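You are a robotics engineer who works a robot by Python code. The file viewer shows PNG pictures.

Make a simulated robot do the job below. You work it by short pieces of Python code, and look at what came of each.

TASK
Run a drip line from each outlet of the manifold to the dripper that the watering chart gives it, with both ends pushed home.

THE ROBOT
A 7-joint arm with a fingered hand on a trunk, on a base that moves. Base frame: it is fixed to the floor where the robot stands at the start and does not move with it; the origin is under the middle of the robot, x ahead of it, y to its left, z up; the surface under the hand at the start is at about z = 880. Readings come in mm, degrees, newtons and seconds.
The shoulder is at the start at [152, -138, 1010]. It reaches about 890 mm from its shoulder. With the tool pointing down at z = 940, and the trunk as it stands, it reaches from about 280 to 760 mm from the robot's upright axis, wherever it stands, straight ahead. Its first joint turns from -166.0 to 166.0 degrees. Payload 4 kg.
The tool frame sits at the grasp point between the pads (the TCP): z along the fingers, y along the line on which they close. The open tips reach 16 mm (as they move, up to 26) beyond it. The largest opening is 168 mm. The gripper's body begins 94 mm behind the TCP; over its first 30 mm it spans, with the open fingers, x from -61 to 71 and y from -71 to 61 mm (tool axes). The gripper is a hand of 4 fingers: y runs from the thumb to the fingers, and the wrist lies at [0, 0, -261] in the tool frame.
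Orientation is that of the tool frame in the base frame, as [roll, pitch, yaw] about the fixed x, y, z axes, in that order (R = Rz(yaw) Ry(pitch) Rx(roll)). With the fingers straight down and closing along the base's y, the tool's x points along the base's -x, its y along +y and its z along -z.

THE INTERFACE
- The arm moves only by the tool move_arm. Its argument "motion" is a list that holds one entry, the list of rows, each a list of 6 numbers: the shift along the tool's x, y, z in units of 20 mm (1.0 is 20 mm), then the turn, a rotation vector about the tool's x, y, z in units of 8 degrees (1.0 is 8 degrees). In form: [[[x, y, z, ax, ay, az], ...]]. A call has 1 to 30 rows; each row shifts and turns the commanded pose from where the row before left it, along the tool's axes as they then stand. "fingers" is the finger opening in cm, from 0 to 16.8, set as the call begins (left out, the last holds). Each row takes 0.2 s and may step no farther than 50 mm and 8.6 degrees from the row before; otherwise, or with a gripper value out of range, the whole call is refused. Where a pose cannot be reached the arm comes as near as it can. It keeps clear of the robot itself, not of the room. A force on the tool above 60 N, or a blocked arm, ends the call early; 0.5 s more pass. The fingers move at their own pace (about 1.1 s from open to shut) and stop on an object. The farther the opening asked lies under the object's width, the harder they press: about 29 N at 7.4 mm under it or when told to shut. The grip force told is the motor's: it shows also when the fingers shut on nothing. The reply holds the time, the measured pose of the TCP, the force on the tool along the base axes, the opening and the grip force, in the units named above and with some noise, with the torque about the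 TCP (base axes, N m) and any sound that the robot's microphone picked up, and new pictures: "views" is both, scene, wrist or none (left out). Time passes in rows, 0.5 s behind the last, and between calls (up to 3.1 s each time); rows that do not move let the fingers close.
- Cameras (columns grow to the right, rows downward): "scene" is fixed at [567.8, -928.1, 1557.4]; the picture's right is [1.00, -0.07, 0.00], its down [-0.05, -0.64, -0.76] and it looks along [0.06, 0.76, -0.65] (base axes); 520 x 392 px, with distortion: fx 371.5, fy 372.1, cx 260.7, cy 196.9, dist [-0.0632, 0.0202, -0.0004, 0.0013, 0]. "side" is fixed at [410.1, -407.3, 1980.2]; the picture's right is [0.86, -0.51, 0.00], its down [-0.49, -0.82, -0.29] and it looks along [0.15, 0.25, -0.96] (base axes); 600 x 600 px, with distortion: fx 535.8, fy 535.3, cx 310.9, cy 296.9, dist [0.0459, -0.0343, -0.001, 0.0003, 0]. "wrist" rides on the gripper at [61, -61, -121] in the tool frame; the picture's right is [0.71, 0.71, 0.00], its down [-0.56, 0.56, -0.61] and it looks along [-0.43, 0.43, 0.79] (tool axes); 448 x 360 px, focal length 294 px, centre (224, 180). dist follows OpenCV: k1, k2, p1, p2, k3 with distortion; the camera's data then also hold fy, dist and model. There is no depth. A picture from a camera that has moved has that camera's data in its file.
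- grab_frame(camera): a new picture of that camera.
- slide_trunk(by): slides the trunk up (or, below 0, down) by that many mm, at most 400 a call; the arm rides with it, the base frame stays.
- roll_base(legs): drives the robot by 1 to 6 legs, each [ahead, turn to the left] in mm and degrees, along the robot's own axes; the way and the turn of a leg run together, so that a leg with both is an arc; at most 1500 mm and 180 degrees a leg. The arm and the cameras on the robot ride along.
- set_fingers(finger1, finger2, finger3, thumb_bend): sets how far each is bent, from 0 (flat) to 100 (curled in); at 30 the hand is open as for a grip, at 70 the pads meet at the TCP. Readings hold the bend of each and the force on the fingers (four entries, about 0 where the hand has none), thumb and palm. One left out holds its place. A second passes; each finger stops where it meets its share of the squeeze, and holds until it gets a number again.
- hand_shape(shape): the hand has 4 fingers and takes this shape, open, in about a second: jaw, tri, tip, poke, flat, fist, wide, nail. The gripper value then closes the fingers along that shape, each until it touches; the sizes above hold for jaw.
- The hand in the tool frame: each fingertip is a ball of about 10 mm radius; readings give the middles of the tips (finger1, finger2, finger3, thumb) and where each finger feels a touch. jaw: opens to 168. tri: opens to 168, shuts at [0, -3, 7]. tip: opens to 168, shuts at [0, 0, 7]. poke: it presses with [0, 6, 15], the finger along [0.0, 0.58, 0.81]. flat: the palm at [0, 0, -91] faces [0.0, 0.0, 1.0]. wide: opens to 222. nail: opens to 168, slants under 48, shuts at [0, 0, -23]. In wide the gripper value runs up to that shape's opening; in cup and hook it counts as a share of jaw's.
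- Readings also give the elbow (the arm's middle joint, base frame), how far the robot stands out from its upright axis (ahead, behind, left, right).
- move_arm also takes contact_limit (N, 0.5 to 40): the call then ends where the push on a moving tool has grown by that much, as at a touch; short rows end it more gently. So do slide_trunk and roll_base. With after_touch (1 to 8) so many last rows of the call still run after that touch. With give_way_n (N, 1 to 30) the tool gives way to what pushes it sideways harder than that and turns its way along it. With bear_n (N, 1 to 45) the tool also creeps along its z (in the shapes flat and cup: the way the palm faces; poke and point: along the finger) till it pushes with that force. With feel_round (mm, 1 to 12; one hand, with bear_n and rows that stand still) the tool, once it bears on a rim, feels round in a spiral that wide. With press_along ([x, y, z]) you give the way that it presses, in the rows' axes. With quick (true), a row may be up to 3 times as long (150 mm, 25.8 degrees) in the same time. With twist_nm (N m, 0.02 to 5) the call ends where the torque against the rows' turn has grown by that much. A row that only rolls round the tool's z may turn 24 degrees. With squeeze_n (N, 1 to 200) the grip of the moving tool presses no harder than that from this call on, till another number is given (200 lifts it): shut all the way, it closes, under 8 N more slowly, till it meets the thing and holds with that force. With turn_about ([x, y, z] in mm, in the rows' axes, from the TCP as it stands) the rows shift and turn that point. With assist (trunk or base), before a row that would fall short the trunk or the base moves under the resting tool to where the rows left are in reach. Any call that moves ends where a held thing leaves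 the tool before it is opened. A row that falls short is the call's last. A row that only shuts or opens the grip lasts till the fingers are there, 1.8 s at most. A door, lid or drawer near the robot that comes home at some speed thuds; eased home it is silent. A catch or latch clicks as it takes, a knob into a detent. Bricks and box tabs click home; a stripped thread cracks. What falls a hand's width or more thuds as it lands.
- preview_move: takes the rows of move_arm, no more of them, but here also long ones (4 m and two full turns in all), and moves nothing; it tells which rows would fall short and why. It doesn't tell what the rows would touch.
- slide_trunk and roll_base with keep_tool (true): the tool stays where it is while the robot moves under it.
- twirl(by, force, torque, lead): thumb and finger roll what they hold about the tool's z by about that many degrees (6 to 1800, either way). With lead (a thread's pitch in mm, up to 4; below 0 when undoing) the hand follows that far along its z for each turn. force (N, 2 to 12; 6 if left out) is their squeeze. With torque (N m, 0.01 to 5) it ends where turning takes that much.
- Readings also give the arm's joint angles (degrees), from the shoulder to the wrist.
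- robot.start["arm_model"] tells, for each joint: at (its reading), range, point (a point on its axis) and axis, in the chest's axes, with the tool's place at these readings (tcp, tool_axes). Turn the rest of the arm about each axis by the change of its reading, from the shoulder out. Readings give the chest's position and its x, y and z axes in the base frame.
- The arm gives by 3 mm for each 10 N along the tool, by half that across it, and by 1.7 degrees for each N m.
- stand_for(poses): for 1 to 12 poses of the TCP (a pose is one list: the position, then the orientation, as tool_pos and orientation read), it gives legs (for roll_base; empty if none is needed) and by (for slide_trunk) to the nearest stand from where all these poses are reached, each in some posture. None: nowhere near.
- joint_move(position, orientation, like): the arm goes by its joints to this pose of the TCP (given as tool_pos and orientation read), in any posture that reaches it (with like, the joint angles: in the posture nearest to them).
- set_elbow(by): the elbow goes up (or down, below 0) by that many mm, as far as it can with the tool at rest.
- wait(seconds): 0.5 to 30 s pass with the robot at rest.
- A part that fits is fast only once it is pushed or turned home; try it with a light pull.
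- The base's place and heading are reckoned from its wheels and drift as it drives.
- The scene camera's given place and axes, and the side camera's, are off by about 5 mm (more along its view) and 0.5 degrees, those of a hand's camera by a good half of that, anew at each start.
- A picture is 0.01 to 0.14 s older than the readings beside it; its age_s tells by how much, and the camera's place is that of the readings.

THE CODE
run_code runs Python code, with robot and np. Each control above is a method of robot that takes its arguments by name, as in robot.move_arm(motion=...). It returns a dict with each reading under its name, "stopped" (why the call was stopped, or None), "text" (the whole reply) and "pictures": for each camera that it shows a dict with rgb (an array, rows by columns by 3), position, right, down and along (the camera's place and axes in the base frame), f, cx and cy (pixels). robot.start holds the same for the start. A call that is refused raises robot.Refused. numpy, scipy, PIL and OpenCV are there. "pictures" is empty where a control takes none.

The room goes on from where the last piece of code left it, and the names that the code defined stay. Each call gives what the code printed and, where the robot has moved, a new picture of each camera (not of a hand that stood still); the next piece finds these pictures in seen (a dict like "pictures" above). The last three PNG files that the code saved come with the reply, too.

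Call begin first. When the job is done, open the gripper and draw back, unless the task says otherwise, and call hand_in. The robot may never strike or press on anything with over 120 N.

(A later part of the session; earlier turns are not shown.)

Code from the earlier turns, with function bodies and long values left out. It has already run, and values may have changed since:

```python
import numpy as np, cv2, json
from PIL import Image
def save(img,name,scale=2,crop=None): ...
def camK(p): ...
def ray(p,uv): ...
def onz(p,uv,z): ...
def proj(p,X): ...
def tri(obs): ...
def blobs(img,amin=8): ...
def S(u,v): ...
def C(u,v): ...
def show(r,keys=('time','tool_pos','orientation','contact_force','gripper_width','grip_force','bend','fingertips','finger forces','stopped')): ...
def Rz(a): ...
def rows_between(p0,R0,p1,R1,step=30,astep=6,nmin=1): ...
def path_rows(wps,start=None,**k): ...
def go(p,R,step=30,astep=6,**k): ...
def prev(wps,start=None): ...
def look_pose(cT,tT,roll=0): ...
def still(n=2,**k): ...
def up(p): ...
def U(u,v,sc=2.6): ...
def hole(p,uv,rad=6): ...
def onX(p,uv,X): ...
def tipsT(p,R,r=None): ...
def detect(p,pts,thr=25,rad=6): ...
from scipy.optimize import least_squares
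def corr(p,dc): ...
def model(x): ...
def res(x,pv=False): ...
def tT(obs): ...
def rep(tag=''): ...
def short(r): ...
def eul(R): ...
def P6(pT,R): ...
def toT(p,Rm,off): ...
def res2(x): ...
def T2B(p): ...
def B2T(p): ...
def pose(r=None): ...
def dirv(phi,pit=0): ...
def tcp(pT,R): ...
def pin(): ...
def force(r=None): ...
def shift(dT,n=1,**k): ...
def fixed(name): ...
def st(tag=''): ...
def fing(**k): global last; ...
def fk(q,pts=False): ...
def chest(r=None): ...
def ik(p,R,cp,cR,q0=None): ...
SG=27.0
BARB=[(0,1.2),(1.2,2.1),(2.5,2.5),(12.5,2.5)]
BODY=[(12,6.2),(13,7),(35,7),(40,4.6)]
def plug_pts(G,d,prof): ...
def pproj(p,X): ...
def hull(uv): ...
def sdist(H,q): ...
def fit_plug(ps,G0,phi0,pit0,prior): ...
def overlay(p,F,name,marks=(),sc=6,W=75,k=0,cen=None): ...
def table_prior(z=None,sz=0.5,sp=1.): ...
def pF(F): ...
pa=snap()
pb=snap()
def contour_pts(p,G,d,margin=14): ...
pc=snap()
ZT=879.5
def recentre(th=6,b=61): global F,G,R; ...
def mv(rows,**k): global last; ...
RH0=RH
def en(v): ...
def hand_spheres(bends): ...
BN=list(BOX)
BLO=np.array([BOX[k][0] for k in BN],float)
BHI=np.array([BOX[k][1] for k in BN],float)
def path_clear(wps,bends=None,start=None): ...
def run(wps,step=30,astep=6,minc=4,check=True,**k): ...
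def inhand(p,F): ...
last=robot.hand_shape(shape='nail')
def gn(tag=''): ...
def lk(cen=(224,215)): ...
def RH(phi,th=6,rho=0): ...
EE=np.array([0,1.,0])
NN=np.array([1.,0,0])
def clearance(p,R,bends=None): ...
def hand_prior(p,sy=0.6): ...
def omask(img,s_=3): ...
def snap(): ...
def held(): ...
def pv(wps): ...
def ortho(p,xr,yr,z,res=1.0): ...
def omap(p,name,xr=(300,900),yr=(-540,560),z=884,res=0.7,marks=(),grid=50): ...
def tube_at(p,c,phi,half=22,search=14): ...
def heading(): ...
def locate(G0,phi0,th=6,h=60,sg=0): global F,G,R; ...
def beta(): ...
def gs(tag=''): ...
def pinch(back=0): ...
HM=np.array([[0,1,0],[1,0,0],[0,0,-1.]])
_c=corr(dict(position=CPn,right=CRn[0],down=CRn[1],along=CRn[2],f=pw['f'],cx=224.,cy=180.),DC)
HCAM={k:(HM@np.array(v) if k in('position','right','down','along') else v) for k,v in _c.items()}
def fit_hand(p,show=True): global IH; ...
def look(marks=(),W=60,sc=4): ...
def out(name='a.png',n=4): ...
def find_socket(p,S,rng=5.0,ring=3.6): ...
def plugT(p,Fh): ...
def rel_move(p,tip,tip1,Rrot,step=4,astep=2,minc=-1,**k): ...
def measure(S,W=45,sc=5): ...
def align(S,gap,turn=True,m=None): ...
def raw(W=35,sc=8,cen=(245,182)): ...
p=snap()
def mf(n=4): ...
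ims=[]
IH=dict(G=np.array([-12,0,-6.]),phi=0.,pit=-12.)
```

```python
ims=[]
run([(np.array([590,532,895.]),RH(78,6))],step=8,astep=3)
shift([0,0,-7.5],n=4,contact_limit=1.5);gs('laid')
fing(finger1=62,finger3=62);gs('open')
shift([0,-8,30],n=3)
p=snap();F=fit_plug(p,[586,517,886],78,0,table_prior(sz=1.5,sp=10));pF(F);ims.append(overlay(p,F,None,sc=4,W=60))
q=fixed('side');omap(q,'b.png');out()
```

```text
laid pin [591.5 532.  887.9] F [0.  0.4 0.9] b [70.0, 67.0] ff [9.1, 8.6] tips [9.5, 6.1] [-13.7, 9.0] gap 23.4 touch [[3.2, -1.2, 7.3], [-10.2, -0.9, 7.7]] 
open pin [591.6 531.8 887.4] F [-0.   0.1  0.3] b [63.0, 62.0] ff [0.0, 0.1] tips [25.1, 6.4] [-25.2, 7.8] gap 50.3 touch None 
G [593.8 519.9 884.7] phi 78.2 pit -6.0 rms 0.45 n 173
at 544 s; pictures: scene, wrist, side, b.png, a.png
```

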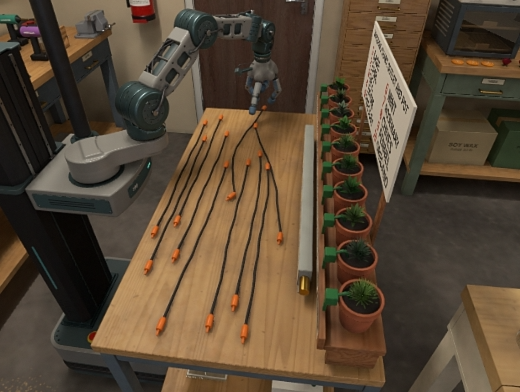

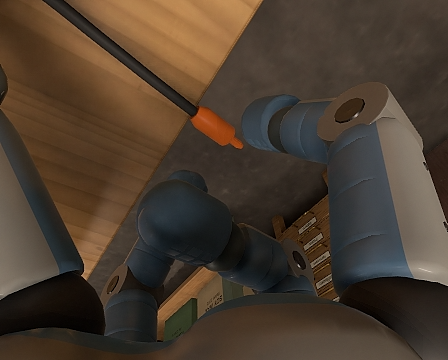

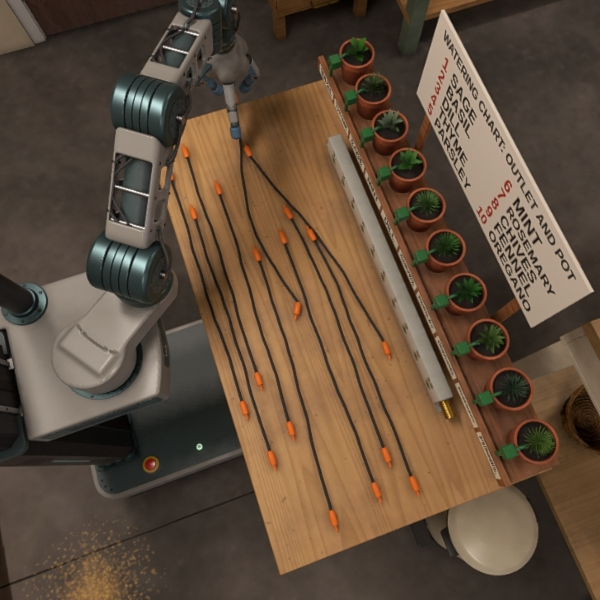

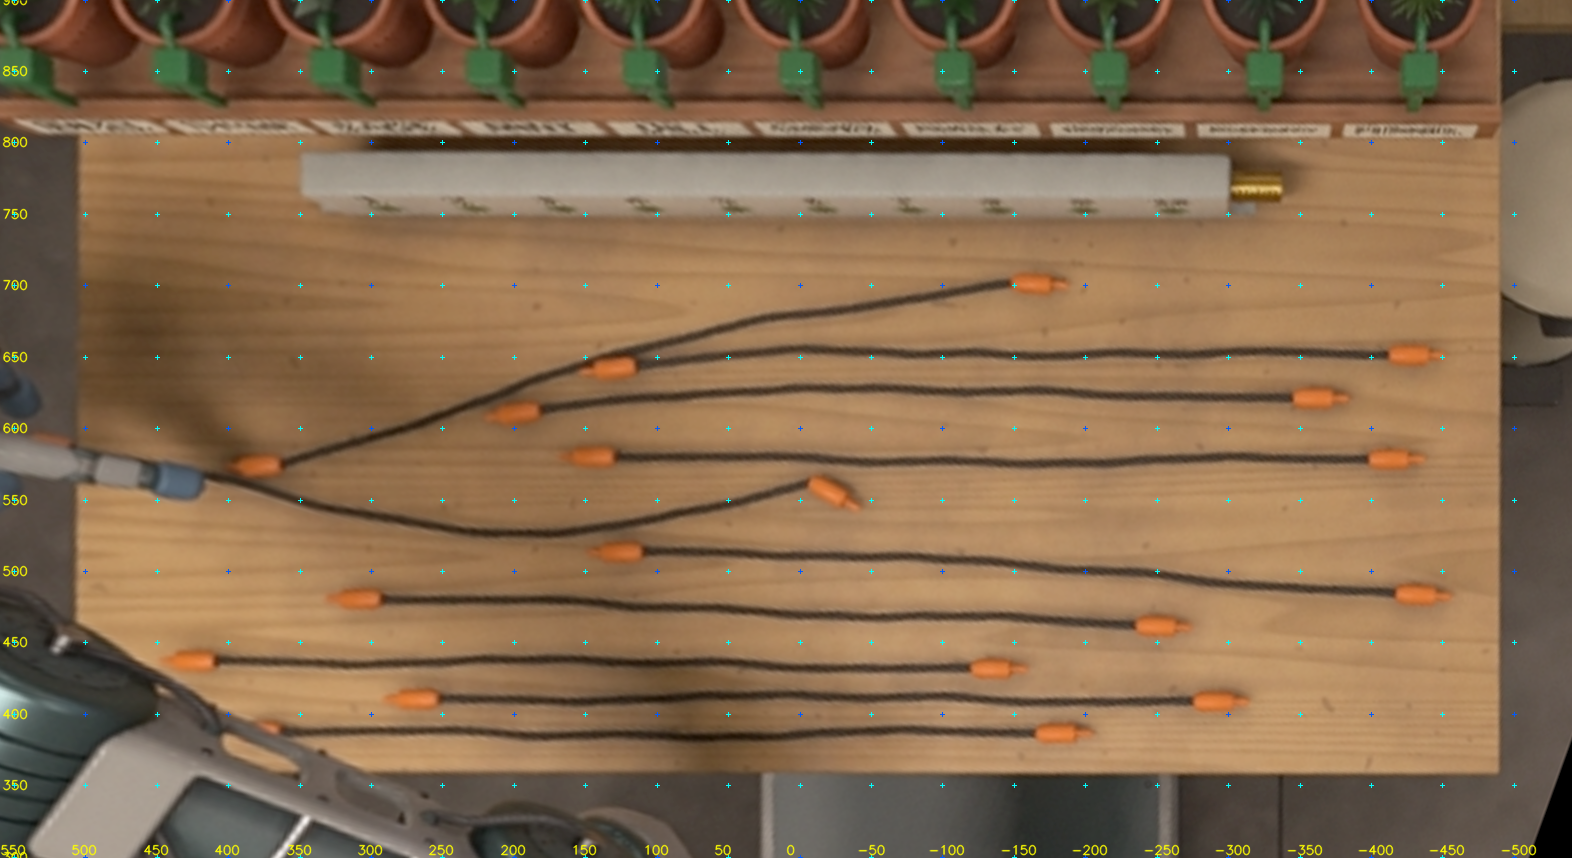

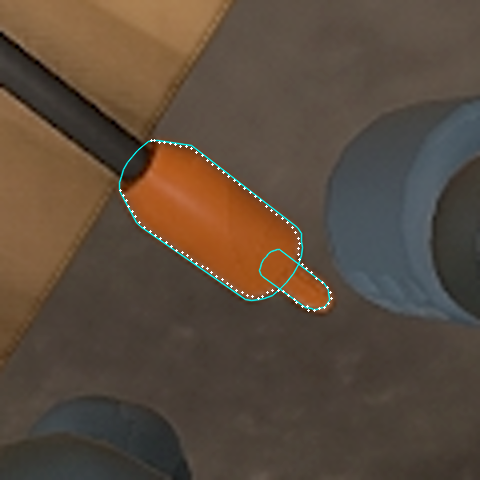

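```python
FN=['finger1','finger2','finger3','thumb_bend'];FF=[0,1,2,4]
def set_cfg(c):
    global CFG,GAM,EE,NN,HM,HCAM,PA,PB,FRONT,REAR
    CFG=c
    if c=='T': GAM=0;EE=np.array([-1.,0,0]);PA,PB,FRONT,REAR=1,3,2,0
    else: GAM=90;EE=np.array([0,1.,0]);PA,PB,FRONT,REAR=0,2,1,3
    NN=np.cross([0,0,-1.],EE);HM=np.array([EE,NN,[0,0,-1.]])
    HCAM={k:(HM@np.array(v) if k in('position','right','down','along') else v) for k,v in _c.items()}
def RH(phi,th=6,rho=0): return RH0(phi,th,rho)@Rz(np.radians(GAM))
def grip(a,b=None):
    "a: left finger, b: right finger"
    return fing(**{FN[PA]:a,FN[PB]:a if b is None else b})
def ffs(): return [last['finger forces'][FF[PA]],last['finger forces'][FF[PB]]]
def held(): return min(ffs())>1.0
def gs(tag=''):
    t=np.array(last['fingertips'])@HM.T;tc=last.get('touch')
    print(tag,'pin',pin(),'F',force(),'b',[last['bend'][PA],last['bend'][PB]],'ff',ffs(),'tips',t[PA][1:],t[PB][1:],'gap %.1f'%np.linalg.norm(t[PA]-t[PB]),'touch',[np.round(HM@c,1).tolist() for c in tc if c] if tc else None,last.get('sound') or '')
def clearance(p,R,bends=None):
    S_,names=hand_spheres(last['bend'] if bends is None else bends)
    C_=S_[:,:3]@R.T+p
    dd=np.maximum(BLO[None]-C_[:,None],C_[:,None]-BHI[None])
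    D=np.linalg.norm(np.maximum(dd,0),axis=2)+np.minimum(dd.max(2),0)-S_[:,3:]
    pn=[['f1','f2','f3','th'][k] for k in (PA,PB)]
    for i,n_ in enumerate(names):
        if n_ in pn: D[i,BN.index('table')]+=20
    i,j=np.unravel_index(D.argmin(),D.shape);return round(float(D[i,j]),1),names[i],BN[j]
def fit_hand(p,show=True):
    global IH
    q=dict(HCAM);q['rgb']=p['rgb'];mid=HM@(p['tips'][PA]+p['tips'][PB])/2
    def pri_hand(x):
        d=dirv(x[3],x[4]);g=x[:3]-d*x[0]/d[0]
        return [(g[1]-mid[1])/0.5,x[3]/1.5,(g[2]-mid[2])/4]
    G0=IH['G'].copy();G0[1]=mid[1]
    Fh=fit_plug(q,G0,0,IH['pit'],pri_hand)
    if Fh is None: return None,q
    g=Fh['G']-Fh['d']*Fh['G'][0]/Fh['d'][0];Fh['dz']=g[2]-mid[2]
    if show: print('    hand: tip',Fh['tip'],'yaw %.1f pit %.1f above tips %.1f rms %.2f n %d'%(Fh['phi'],Fh['pit'],Fh['dz'],Fh['rms'],Fh['n']))
    if Fh['rms']<0.8: IH=Fh
    return Fh,q
def icen(): return (235,180) if CFG=='F' else (215,180)
def look(marks=(),W=60,sc=4):
    p=snap();Fh,q=fit_hand(p);tp,Rr=p['tool']
    ims.append(overlay(q,Fh,None,marks=[HM@Rr.T@(np.array(m)-tp) for m in marks],sc=sc,cen=icen(),W=W));return p,Fh
def shape_cfg(c,b=58):
    for i in range(3): fing(**{FN[FRONT]:45,FN[REAR]:0,FN[PA]:45,FN[PB]:45})
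    set_cfg(c)
    for i in range(4): fing(**{FN[FRONT]:100,FN[REAR]:0,FN[PA]:b,FN[PB]:b})
set_cfg('F');shift([0,-10,40],n=3);shape_cfg('T');print(last['bend'])
G=F['G'].copy();R=RH(F['phi'],8)
run([(G+[0,0,45],R)],step=20,astep=6);p1=snap()
run([(G+[0,0,14],R)],step=10);p2=snap()
F=fit_plug([p1,p2],G,F['phi'],-5,table_prior(z=885.5,sz=1,sp=10));pF(F);ims=[overlay(p2,F,None,sc=4,W=60,k=1)];out();st()
```

```text
[0.0, 57.0, 100.0, 57.0]
G [592.  519.2 884.1] phi 80.6 pit -6.1 rms 0.57 n 353
 pin [593.5 519.7 897.8] F [-0.  -0.3  0.1] bend [0.0, 57.0, 100.0, 57.0] ff [0.0, 0.0, 0.0, 0.0, 0.1, 0.1] j [-26, -30, 47, 65, -6, 60, -107] chest 1088.4
at 559 s; pictures: scene, wrist, side, a.png
```

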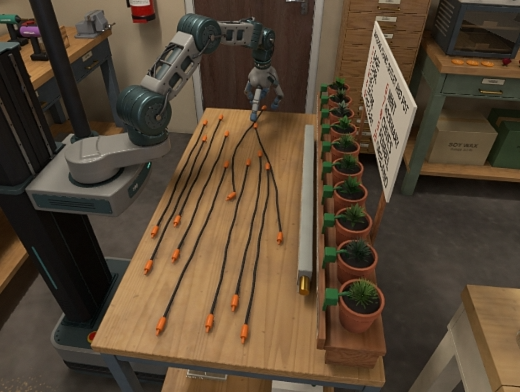

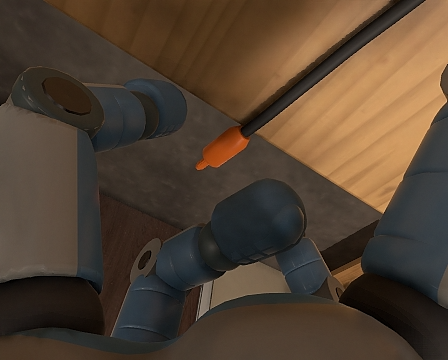

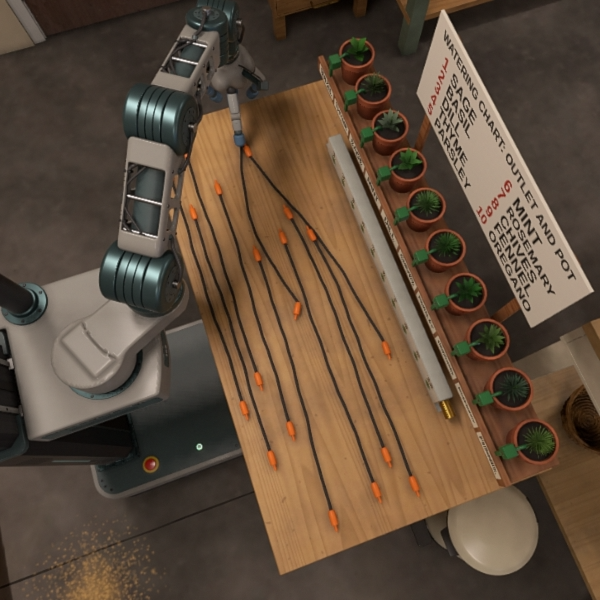

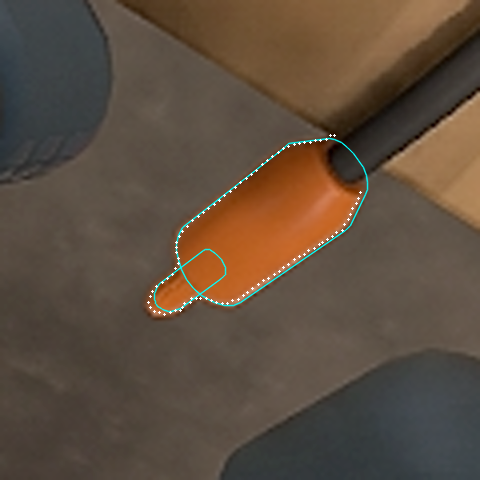

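```python
ims=[];G=F['G'].copy();R=RH(F['phi'],3)
grip(63)
run([(np.r_[G[:2],884.8],R)],step=4,contact_limit=4);gs('level')
still(1,squeeze_n=200);grip(67);grip(68);gs('68')
IH=dict(G=np.array([0,0,-7.]),phi=0.,pit=-8.);look()
shift([0,0,6],n=3);gs('lift')
for sq in (10,16,22,200):
    if not held(): break
    still(1,squeeze_n=sq);grip(100);gs(sq);still(3);gs();look()
out()
```

```text
level pin [593.1 520.  885.5] F [-0.1  0.3  0.4] b [63.0, 63.0] ff [0.0, 0.0] tips [24.4 -7.6] [-24.2  -7.8] gap 48.6 touch None 
68 pin [593.1 519.7 885.7] F [ 0.  -0.1 -0. ] b [68.0, 68.0] ff [4.2, 4.2] tips [15.9 -6.3] [-13.2  -6.7] gap 29.1 touch [[0.4, 6.8, -6.0], [-0.4, -7.0, -6.9]] 
    hand: tip [ 26.    1.5 -11.6] yaw -0.3 pit -10.3 above tips -0.3 rms 0.90 n 164
lift pin [593.9 519.4 891. ] F [ 0.7  0.5 -0.1] b [68.0, 68.0] ff [4.3, 4.3] tips [15.9 -6.3] [-13.2  -6.7] gap 29.1 touch [[0.8, 7.1, -7.1], [0.0, -6.4, -7.1]] 
10 pin [594.  519.4 890.9] F [-0.2 -0.1 -0.1] b [66.0, 68.0] ff [5.5, 5.6] tips [16.  -7.8] [-10.8  -5.7] gap 26.9 touch [[0.2, 8.7, -10.2], [0.3, -4.1, -7.8]] 
 pin [594.  519.4 890.9] F [ 0.   0.1 -0.1] b [66.0, 68.0] ff [5.2, 5.6] tips [16.  -7.8] [-10.8  -5.7] gap 26.9 touch [[0.3, 9.3, -7.8], [-0.2, -4.5, -8.2]] 
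    hand: tip [ 25.4   2.5 -10.5] yaw -0.8 pit -9.1 above tips 0.3 rms 1.00 n 164
16 pin [594.  519.4 890.9] F [-0.   0.2  0. ] b [65.0, 69.0] ff [8.0, 7.5] tips [19.  -9.2] [-6.6 -4.1] gap 26.1 touch [[0.4, 12.3, -9.5], [-0.1, -1.3, -6.9]] 
 pin [594.  519.4 890.9] F [-0.1  0.2  0.1] b [65.0, 69.0] ff [8.0, 7.6] tips [19.  -9.2] [-6.6 -4.1] gap 26.1 touch [[-0.1, 12.5, -8.9], [-0.2, -0.7, -6.6]] 
    hand: tip [ 26.6   6.2 -11.3] yaw -0.5 pit -8.3 above tips -0.7 rms 1.05 n 166
22 pin [594.  519.4 890.9] F [-0.2  0.3 -0.3] b [62.0, 78.0] ff [9.5, 9.9] tips [ 24.1 -11.7] [-1.2 -0.6] gap 27.6 touch [[0.0, 16.6, -9.0], [0.1, 5.2, -3.6]] 
 pin [594.  519.4 890.9] F [-0.1  0.2  0. ] b [62.0, 78.0] ff [9.6, 9.9] tips [ 24.1 -11.7] [-1.2 -0.6] gap 27.6 touch [[1.0, 17.1, -9.4], [-0.3, 4.9, -4.2]] 
    hand: tip [ 27.4  11.3 -10.9] yaw -0.5 pit -8.0 above tips -0.9 rms 0.81 n 123
200 pin [594.  519.3 890.8] F [-0.1  0.2 -0.1] b [59.0, 84.0] ff [12.7, 12.3] tips [ 29.3 -12.2] [9.  6.8] gap 27.8 touch [[0.0, 25.3, -8.1], [0.4, 13.7, -2.9]] 
 pin [594.  519.3 890.9] F [ 0.2 -0.3 -0.4] b [60.0, 83.0] ff [12.5, 13.0] tips [ 28.9 -13. ] [7.9 5.4] gap 27.9 touch [[0.6, 24.9, -8.1], [0.9, 11.6, -2.1]] 
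    hand: tip [28.3 18.4 -5.4] yaw -0.0 pit -2.0 above tips -0.6 rms 0.95 n 48
at 574 s; pictures: scene, wrist, side, a.png
```

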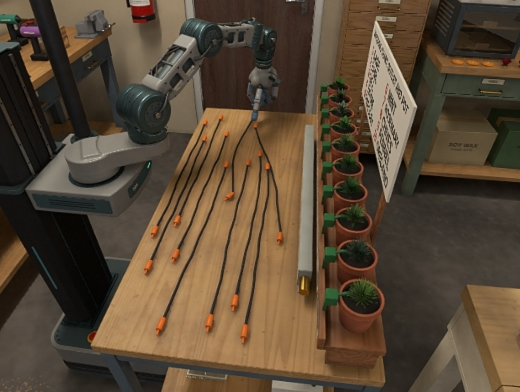

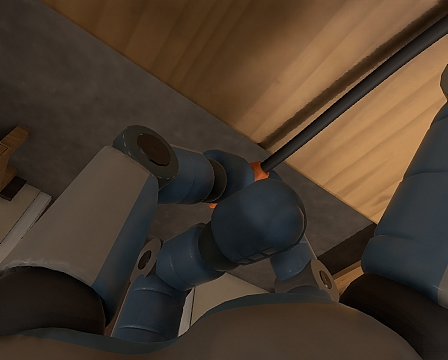

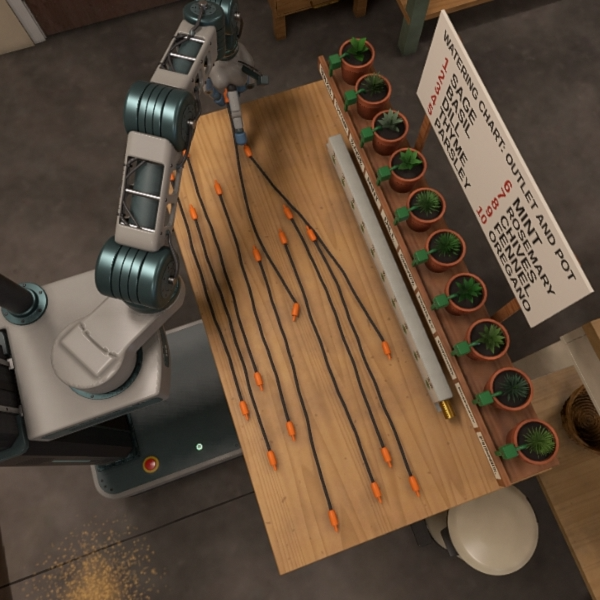

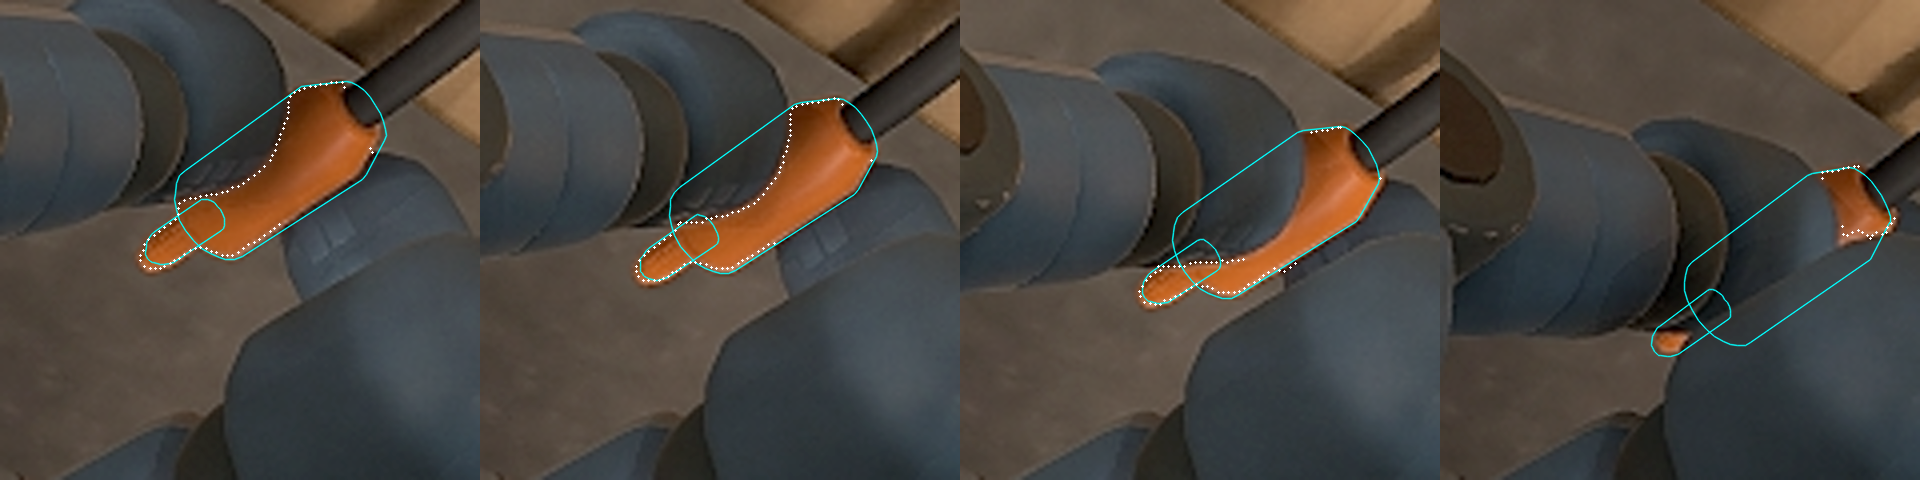

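```python
ims=[]
d=dirv(heading());shift(d*19+[0,0,0],n=4);shift([0,0,-6],n=3,contact_limit=3);gs('laid')
still(1,squeeze_n=200);grip(60);gs('open');grip(58)
shift([0,-10,65],n=4);shape_cfg('F',60)
G=np.array([585,540,882.]);R=RH(80,4)
run([(G+[0,-15,50],R)],step=20,astep=6);p1=snap()
F=fit_plug(p1,G,80,-8,table_prior(z=882,sz=2,sp=10));pF(F);G=F['G'];R=RH(F['phi'],4)
run([(G-dirv(F['phi'])*18+[0,0,18],R)],step=10);p2=snap()
F=fit_plug([p1,p2],G,F['phi'],-5,table_prior(z=882,sz=2,sp=10));pF(F);ims=[overlay(p1,F,None,sc=5,W=70,k=0),overlay(p2,F,None,sc=5,W=70,k=1)];out();st()
```

```text
laid pin [596.  536.6 885.5] F [-1.   0.  -0.9] b [60.0, 83.0] ff [12.5, 13.1] tips [ 28.9 -13. ] [7.9 5.4] gap 27.9 touch [[-0.9, 24.1, -7.1], [1.8, 12.1, -1.5]] 
open pin [595.9 536.3 885.5] F [ 0.1  0.  -0.3] b [59.0, 60.0] ff [0.0, 0.0] tips [32.4 -7.4] [-31.3  -5.4] gap 63.7 touch None 
G [580.1 542.1 881.5] phi 89.0 pit 2.3 rms 0.53 n 92
G [581.9 539.3 880.4] phi 80.0 pit -10.0 rms 0.74 n 232
 pin [580.2 523.8 899.5] F [-0.7 -0.2  0.2] bend [60.0, 100.0, 60.0, 4.0] ff [0.0, 0.0, 0.0, 0.0, 0.0, 0.1] j [-40, -14, 47, 65, -6, 64, -30] chest 1088.4
at 593 s; pictures: scene, wrist, side, a.png
```

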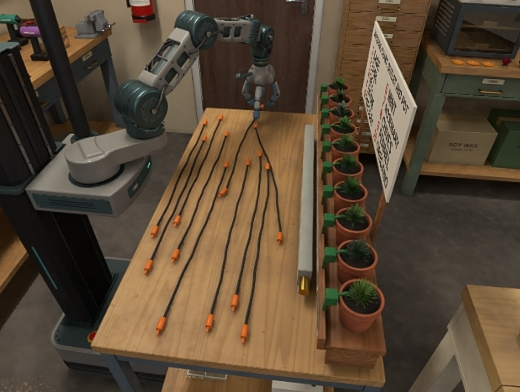

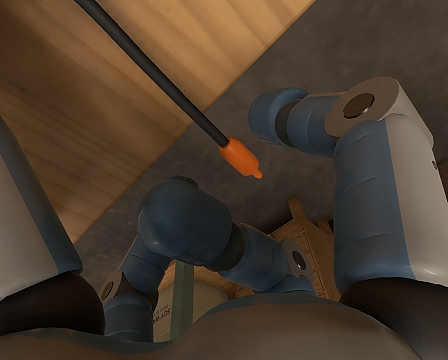

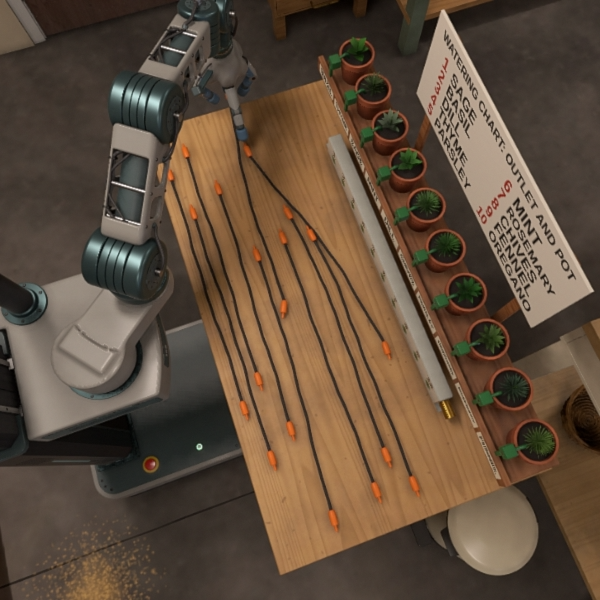

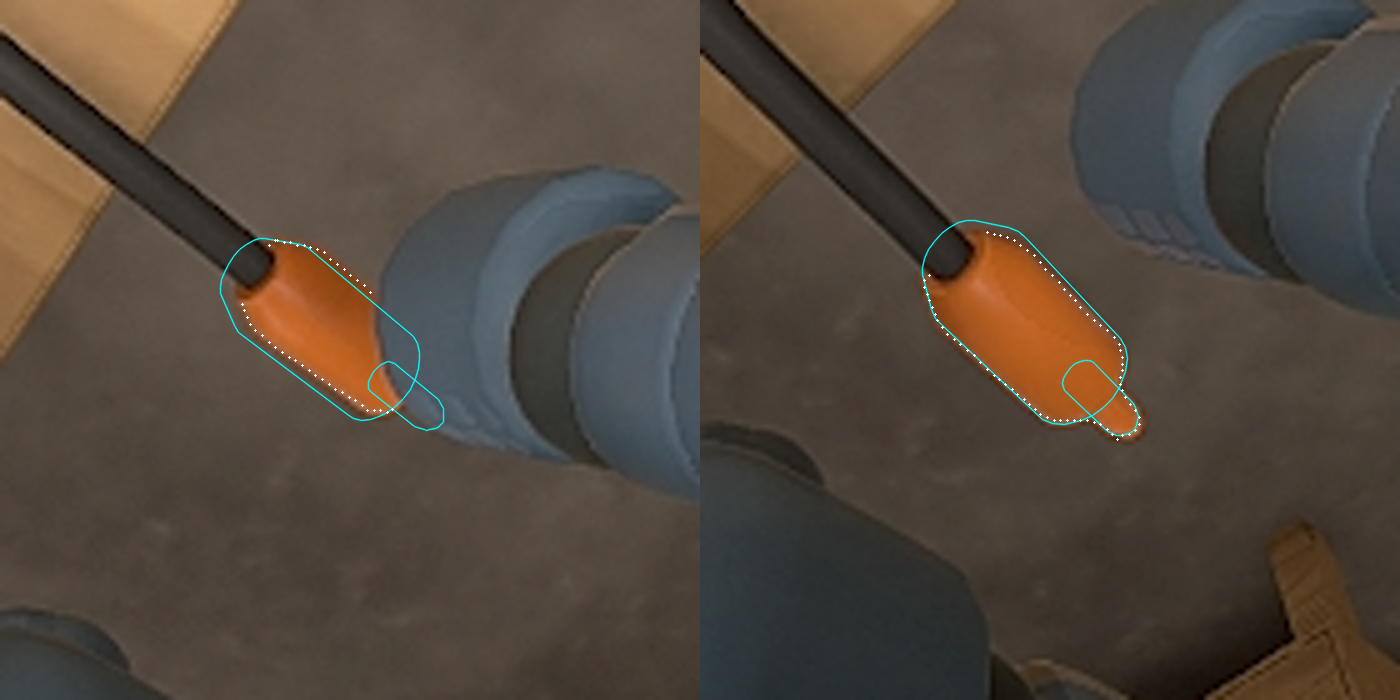

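```python
TS=np.arange(-4,4.01,0.25)
def edge_pts(p,G,d,barb=None,body=None,cut=None):
    barb=barb or BARB;body=body or BODY
    img=p['rgb'].astype(np.float32);Hs=[hull(pproj(p,plug_pts(G,d,pr))) for pr in (barb,body)]
    Ht=hull(pproj(p,plug_pts(G,d,[(body[-1][0]-0.5,4.2),(60,4.2)])))
    P=[];N=[]
    for k,H in enumerate(Hs):
        Hc=np.vstack([H,H[:1]]);L=np.r_[0,np.cumsum(np.linalg.norm(np.diff(Hc,axis=0),axis=1))];u=np.arange(0,L[-1],1.0)
        at=lambda u:np.c_[np.interp(u%L[-1],L,Hc[:,0]),np.interp(u%L[-1],L,Hc[:,1])]
        q=at(u);t=at(u+1)-at(u-1);n=np.c_[t[:,1],-t[:,0]];n/=np.linalg.norm(n,axis=1)[:,None];n*=np.sign(((q-H.mean(0))*n).sum(1))[:,None]
        ok=(sdist(Hs[1-k],q)>1.5)&(sdist(Hs[1-k],q+3*n)>1)&(sdist(Ht,q+1.5*n)>0)&(sdist(Ht,q-2*n)>-1)
        P.append(q[ok]);N.append(n[ok])
    P=np.vstack(P);N=np.vstack(N);uv=(P[:,None]+TS[None,:,None]*N[:,None]).astype(np.float32)
    pr=cv2.remap(img,uv[...,0],uv[...,1],cv2.INTER_LINEAR)
    ci=pr[:,(TS>=-3.25)&(TS<=-2)].mean(1);co=pr[:,(TS>=2.25)&(TS<=4)].mean(1)
    ok=(ci[:,1]<0.6*ci[:,0])&(ci[:,2]<0.42*ci[:,0])&(ci[:,0]>45)&(co[:,2]<0.93*co[:,0]+0*co[:,1])|((ci[:,1]<0.6*ci[:,0])&(ci[:,0]>45)&(co[:,1]>1.15*co[:,0])&(co[:,1]>1.2*co[:,2]))
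    ok&=(co[:,1]/(co[:,0]+1)>ci[:,1]/(ci[:,0]+1)+0.06)&(np.linalg.norm(ci-co,axis=1)>22)
    dv=ci-co;a=((pr-co[:,None])*dv[:,None]).sum(2)/np.maximum((dv**2).sum(1),1)[:,None]
    w=(TS>=-2)&(TS<=2.25);t0=-2.125+np.clip(a[:,w],0,1).sum(1)*0.25
    ok&=(t0>-1.9)&(t0<2.1)
    return (P+N*t0[:,None])[ok]
def sil_res(p,q,G,d,barb=None,body=None):
    return np.minimum(*[sdist(hull(pproj(p,plug_pts(G,d,pr))),q) for pr in (barb or BARB,body or BODY)])
def rob(e,fs): return np.sign(e)*fs*np.sqrt(np.log1p((e/fs)**2))
cal=[(pb,[670.2,333.1,887],94.3),(pc,[670.2,333.2,887],94.2),(pa,[669.6,332.8,887],94.3)]
X=[np.r_[onz(p,pproj(p,np.array(g)+[0,0,1.]),886.3)[:2],ph] for p,g,ph in cal]
def prof(y): return [(y[1],1.1),(y[1]+y[5]*0.45,y[2]*0.83),(y[1]+y[5],y[2]),(12.5,y[2])],[(12,y[0]-0.6),(12.8,y[0]),(y[3],y[0]),(y[6],y[4])]
y=np.array([7,0,2.5,35,4.6,2.5,40.])
for it in range(4):
    ba,bo=prof(y);Q=[edge_pts(p,np.r_[x[:2],ZT+y[0]],dirv(x[2]),ba,bo) for (p,_,_),x in zip(cal,X)]
    def f(v):
        ba,bo=prof(v[:7]);return np.r_[np.concatenate([rob(sil_res(p,q,np.r_[x[:2],ZT+v[0]],dirv(x[2]),ba,bo),0.5) for (p,_,_),q,x in zip(cal,Q,v[7:].reshape(-1,3))]),(v[:7]-[7,0,2.5,35,4.6,2.5,40])*0.3]
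    o=least_squares(f,np.r_[y,np.concatenate(X)]);y=o.x[:7];X=list(o.x[7:].reshape(-1,3));print(np.round(y,2).tolist(),np.std(o.fun),[len(q) for q in Q])
sb,sB=BARB,BODY;BARB,BODY=prof(y)
ims=[overlay(p,dict(G=np.r_[x[:2],ZT+y[0]],d=dirv(x[2]),Q=[q]),None,sc=9,W=40) for (p,_,_),x,q in zip(cal[:2],X,Q)];out()
BARB,BODY=sb,sB
```

```text
[6.8, -0.52, 2.3, 34.25, 4.67, 2.4, 38.95] 0.2437470769060033 [125, 137, 106]
[6.74, -0.56, 2.24, 34.15, 4.81, 2.26, 38.36] 0.24933097717374503 [122, 129, 106]
[6.7, -0.52, 2.23, 34.14, 4.91, 2.26, 38.01] 0.2470476493010392 [122, 116, 106]
[6.67, -0.51, 2.22, 34.08, 4.8, 2.32, 38.12] 0.2361236459809045 [120, 110, 105]
at 593 s; pictures: a.png
```

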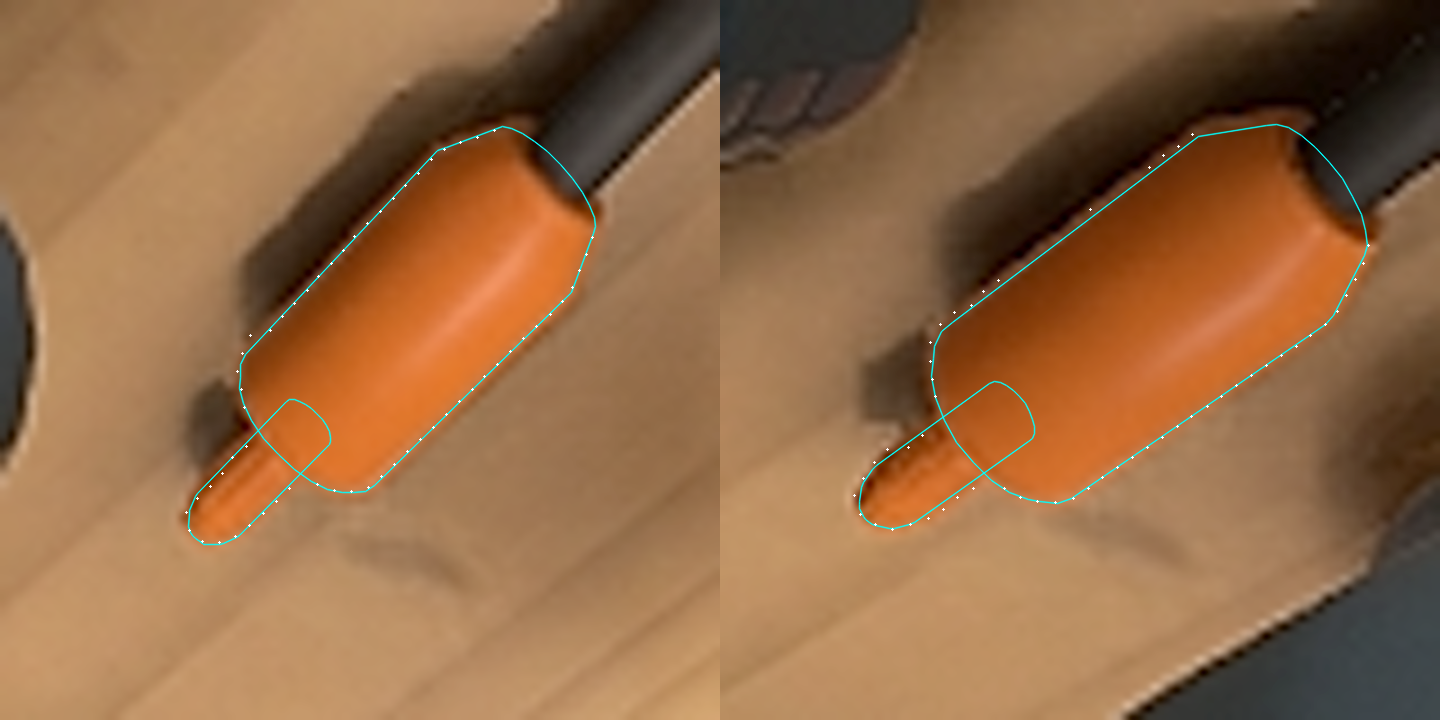

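```python
BARB=[(0,1.1),(1,1.9),(2.3,2.3),(13,2.3)];BODY=[(12.5,6.2),(13.3,6.8),(34.7,6.8),(39.2,4.7)]
def fit_plug(ps,G0,phi0,pit0,prior,coarse=True,recentre=None):
    if isinstance(ps,dict): ps=[ps]
    x=np.r_[G0,phi0,pit0].astype(float)
    if recentre is None: recentre=prior.__name__=='pri_table'
    stages=([('m',25,4),('m',8,1.0)] if coarse else [])+[('e',0,0.8),('e',0,0.4)]
    for it,(kind,mg,fs) in enumerate(stages):
        d=dirv(x[3],x[4])
        Q=[contour_pts(p,x[:3],d,mg) if kind=='m' else edge_pts(p,x[:3],d) for p in ps]
        n=sum(len(q) for q in Q)
        if n<15: return None
        if it==0 and coarse and recentre:
            k=int(np.argmax([len(q) for q in Q]));c=onz(ps[k],(Q[k].min(0)+Q[k].max(0))/2,x[2]);x[:2]=(c-dirv(x[3])*6)[:2]
        w=0.5 if kind=='m' else 1.0
        def f(x):
            d=dirv(x[3],x[4])
            return np.r_[np.concatenate([w*rob(sil_res(p,q,x[:3],d),fs) for p,q in zip(ps,Q) if len(q)]),prior(x)]
        o=least_squares(f,x,x_scale=[1,1,1,2,2]);x=o.x
    d=dirv(x[3],x[4])
    return dict(G=x[:3],phi=x[3],pit=x[4],d=d,tip=x[:3]+SG*d,rms=np.sqrt(np.mean(o.fun[:n]**2)),n=n,Q=Q)
def pF(F): print('G',F['G'],'phi %.1f pit %.1f rms %.2f n %d'%(F['phi'],F['pit'],F['rms'],F['n']))
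def edge_prior(ye,sgn=1,axis=1):
    "tube lies on the table at the edge"
    def pri_edge(x):
        d=dirv(x[3],x[4]);b=x[:3]-d*12.2;L=(b[axis]-ye)/d[axis]
        return [(b[2]-d[2]*L*0.6-(ZT+3))/0.7,(x[4]+8)/10]
    return pri_edge
F=fit_plug(p2,[582,540,880],80,-10,edge_prior(509));pF(F);ims=[overlay(p2,F,None,sc=6,W=50)]
Bk=F['G']-F['d']*12.2;print('back',Bk,tube_at(p2,(577,500),80,half=10));out()
```

```text
G [583.6 541.4 877.9] phi 81.4 pit -9.9 rms 0.16 n 108
back [581.8 529.5 880. ] (array([577.3, 499.9, 882.5]), np.float64(82.36796334347969), 0.5615183095202183, 11)
at 593 s; pictures: a.png
```

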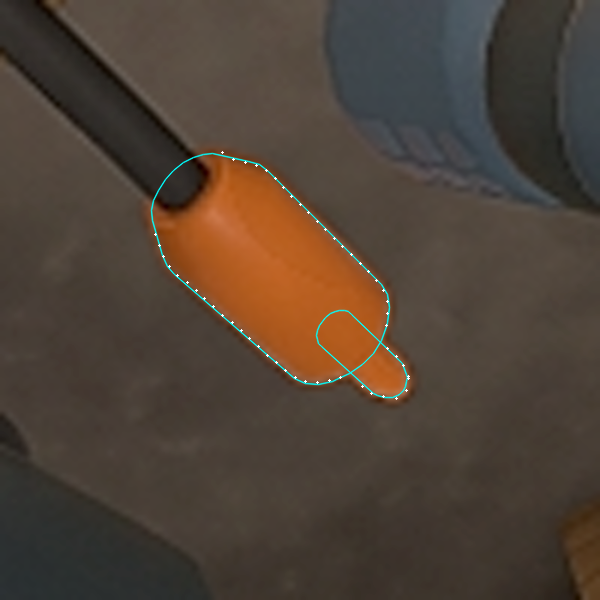

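```python
ims=[];R=RH(F['phi'],2);T_=Bk-F['d']*5.5
grip(63);run([(T_+[0,0,10],R)],step=6);p=snap();tp,Rr=p['tool']
F=fit_plug(p,F['G'],F['phi'],F['pit'],edge_prior(509));pF(F);T_=F['G']-F['d']*17.7
mv(rows_between(tp,Rr,tcp(T_+[0,0,0.3],Rr),Rr,step=4),contact_limit=4);gs('level')
grip(67);grip(69);gs('69');IH=dict(G=np.array([17.5,0,-11.]),phi=0.,pit=-12.);look()
grip(100);gs('100');look()
shift([0,0,10],n=4);gs('lift');look();out()
```

```text
G [583.2 540.7 878.5] phi 81.7 pit -8.9 rms 0.12 n 103
level pin [580.  523.4 881. ] F [-0.2 -0.4 -0.3] b [63.0, 63.0] ff [0.0, 0.0] tips [24.2 -6.9] [-23.6  -6.9] gap 47.8 touch None 
69 pin [580.1 523.4 881.3] F [-0.2 -0.  -0.1] b [69.0, 69.0] ff [0.4, 0.1] tips [12. -6.] [-12.3  -6.2] gap 24.3 touch [[3.5, 3.6, -6.2]] 
    hand: tip [ 41.6  -3.2 -13.6] yaw -2.9 pit -10.8 above tips 1.0 rms 0.22 n 69
100 pin [580.1 523.4 881.2] F [ 0.   0.3 -0.3] b [70.0, 69.0] ff [1.8, 1.3] tips [11.4 -6.2] [-10.9  -5.6] gap 22.3 touch [[4.4, 4.1, -6.6], [4.0, -5.4, -7.5]] 
    hand: tip [ 42.8  -0.5 -12.1] yaw -0.9 pit -10.4 above tips 1.7 rms 0.18 n 75
lift pin [579.  525.  889.9] F [ 0.5  0.8 -0.3] b [70.0, 69.0] ff [1.9, 1.2] tips [11.4 -6.2] [-10.9  -5.6] gap 22.3 touch [[3.7, 4.1, -6.3], [3.5, -5.4, -6.8]] 
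    hand: tip [ 42.8  -0.4 -11.8] yaw -0.7 pit -10.1 above tips 1.7 rms 0.15 n 73
at 602 s; pictures: scene, wrist, side, a.png
```

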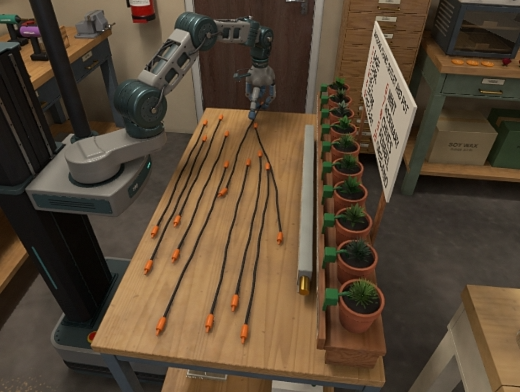

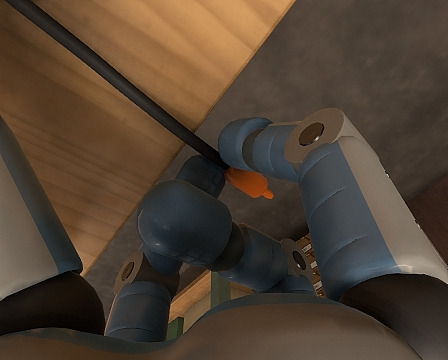

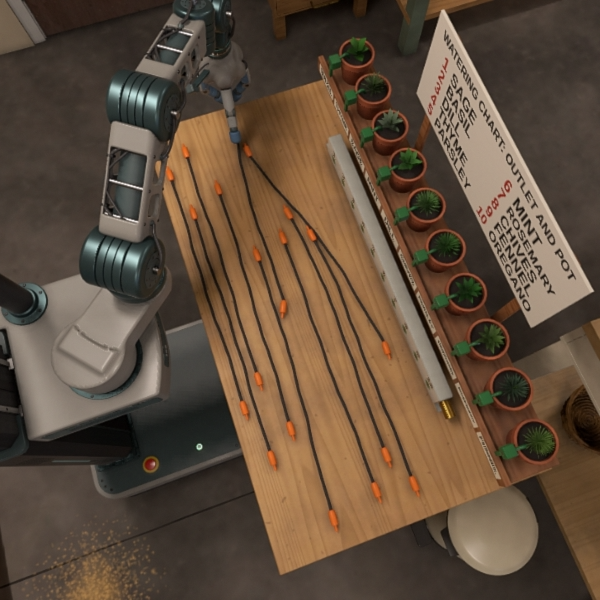

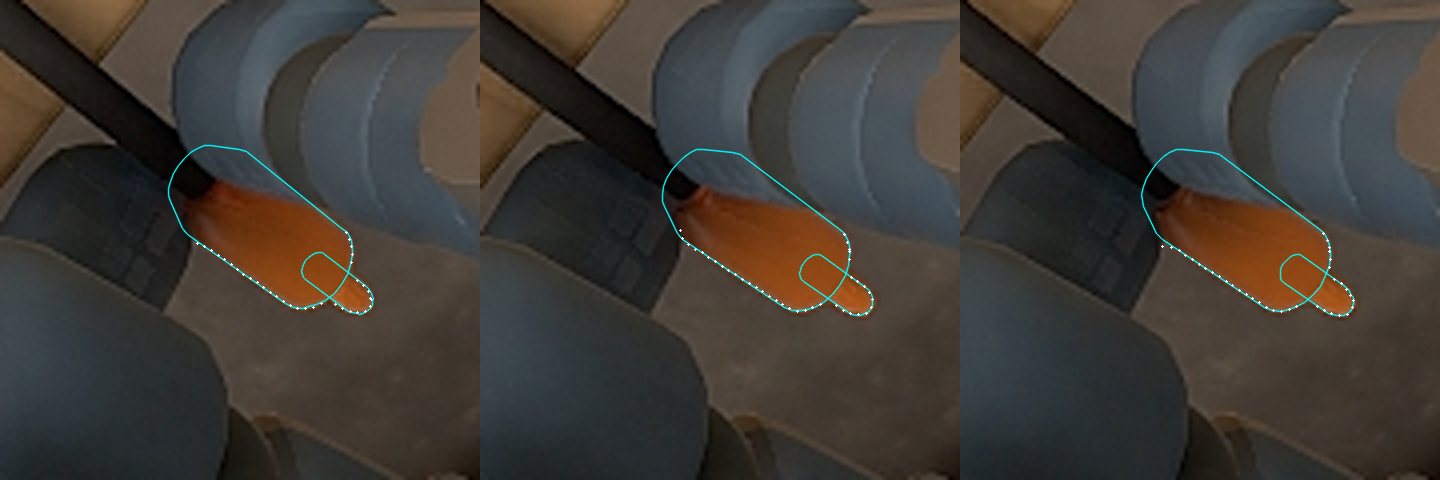

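```python
ims=[]
still(5);gs('wait');print(last['grip_force'],last['gripper_width'])
for i in range(3):
    grip(100);gs('100');print(last['grip_force'])
look();out()
```

```text
wait pin [579.1 525.  889.7] F [ 0.1 -0.2 -0.2] b [70.0, 69.0] ff [1.8, 1.2] tips [11.4 -6.2] [-10.9  -5.6] gap 22.3 touch [[4.5, 3.5, -6.2], [3.6, -5.4, -7.1]] 
1.2 110.0
100 pin [579.  525.  889.7] F [-0.1 -0.2 -0.1] b [70.0, 69.0] ff [1.8, 1.1] tips [11.4 -6.2] [-10.9  -5.6] gap 22.3 touch [[4.5, 4.5, -6.8], [3.2, -5.5, -6.5]] 
1.2
100 pin [579.1 525.  889.7] F [ 0.3 -0.1 -0.2] b [70.0, 69.0] ff [1.8, 1.2] tips [11.4 -6.2] [-10.9  -5.6] gap 22.3 touch [[5.0, 4.0, -6.0], [3.8, -5.0, -7.4]] 
1.4
100 pin [579.  525.  889.7] F [ 0.3 -0.1  0. ] b [70.0, 69.0] ff [1.7, 1.2] tips [11.4 -6.2] [-10.9  -5.6] gap 22.3 touch [[4.1, 4.4, -5.8], [4.1, -5.8, -7.4]] 
1.6
    hand: tip [ 42.7  -0.4 -11.8] yaw -0.7 pit -10.1 above tips 1.7 rms 0.15 n 73
at 607 s; pictures: scene, wrist, side, a.png
```

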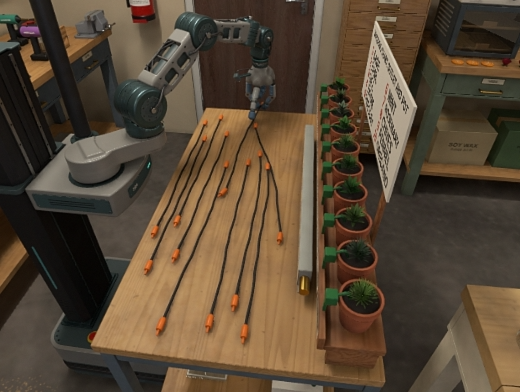

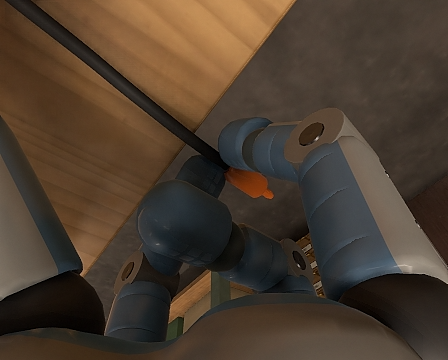

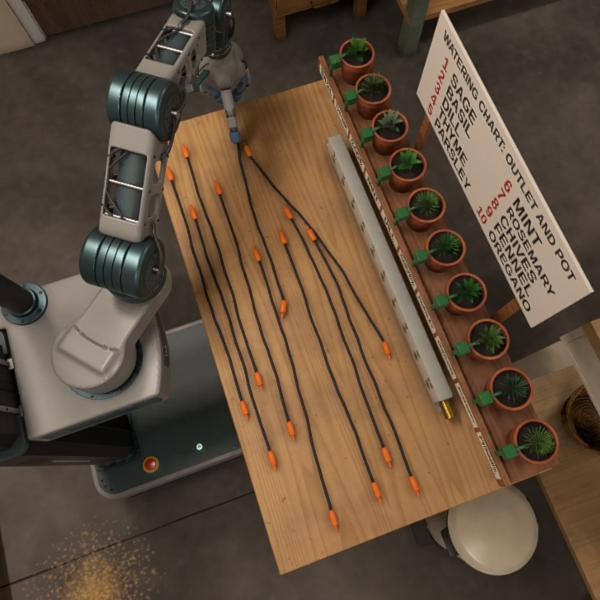

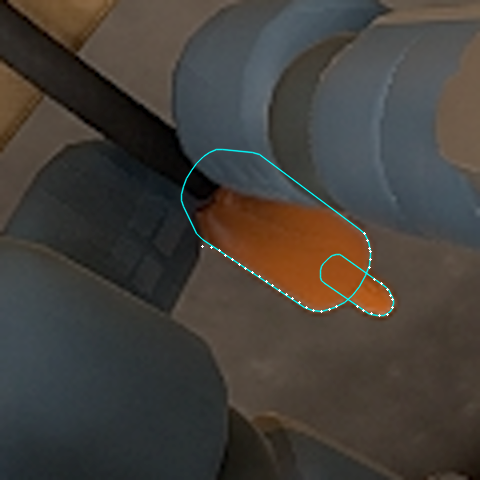

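```python
ims=[]
for kw in (dict(finger1=71),dict(finger3=71),dict(finger1=73),dict(finger3=73)):
    fing(**kw);gs(kw)
look();out()
```

```text
{'finger1': 71} pin [579.  525.  889.7] F [ 0.2  0.1 -0.1] b [70.0, 68.0] ff [2.1, 1.3] tips [ 8.7 -7.5] [-12.4  -7.1] gap 21.1 touch [[3.4, 2.3, -8.2], [4.0, -6.7, -8.0]] 
{'finger3': 71} pin [579.  525.  889.7] F [-0.2  0.2 -0.1] b [68.0, 70.0] ff [2.0, 1.2] tips [14.3 -7.6] [-8.2 -6.7] gap 22.5 touch [[3.9, 6.3, -6.5], [3.9, -1.7, -7.2]] 
{'finger1': 73} pin [579.  525.  889.8] F [ 0.2  0.1 -0.1] b [69.0, 70.0] ff [1.9, 1.0] tips [11.8 -7.2] [-10.5  -5.4] gap 22.4 touch [[3.8, 5.4, -6.5], [4.0, -3.9, -6.8]] 
{'finger3': 73} pin [579.  525.  889.7] F [ 0.1 -0.1 -0.3] b [69.0, 70.0] ff [1.9, 1.2] tips [11.8 -7.2] [-10.5  -5.4] gap 22.4 touch [[3.6, 4.4, -6.8], [3.4, -3.7, -6.8]] 
    hand: tip [44.  -0.5 -9.9] yaw -1.4 pit -4.9 above tips 0.2 rms 0.18 n 86
at 610 s; pictures: scene, wrist, side, a.png
```

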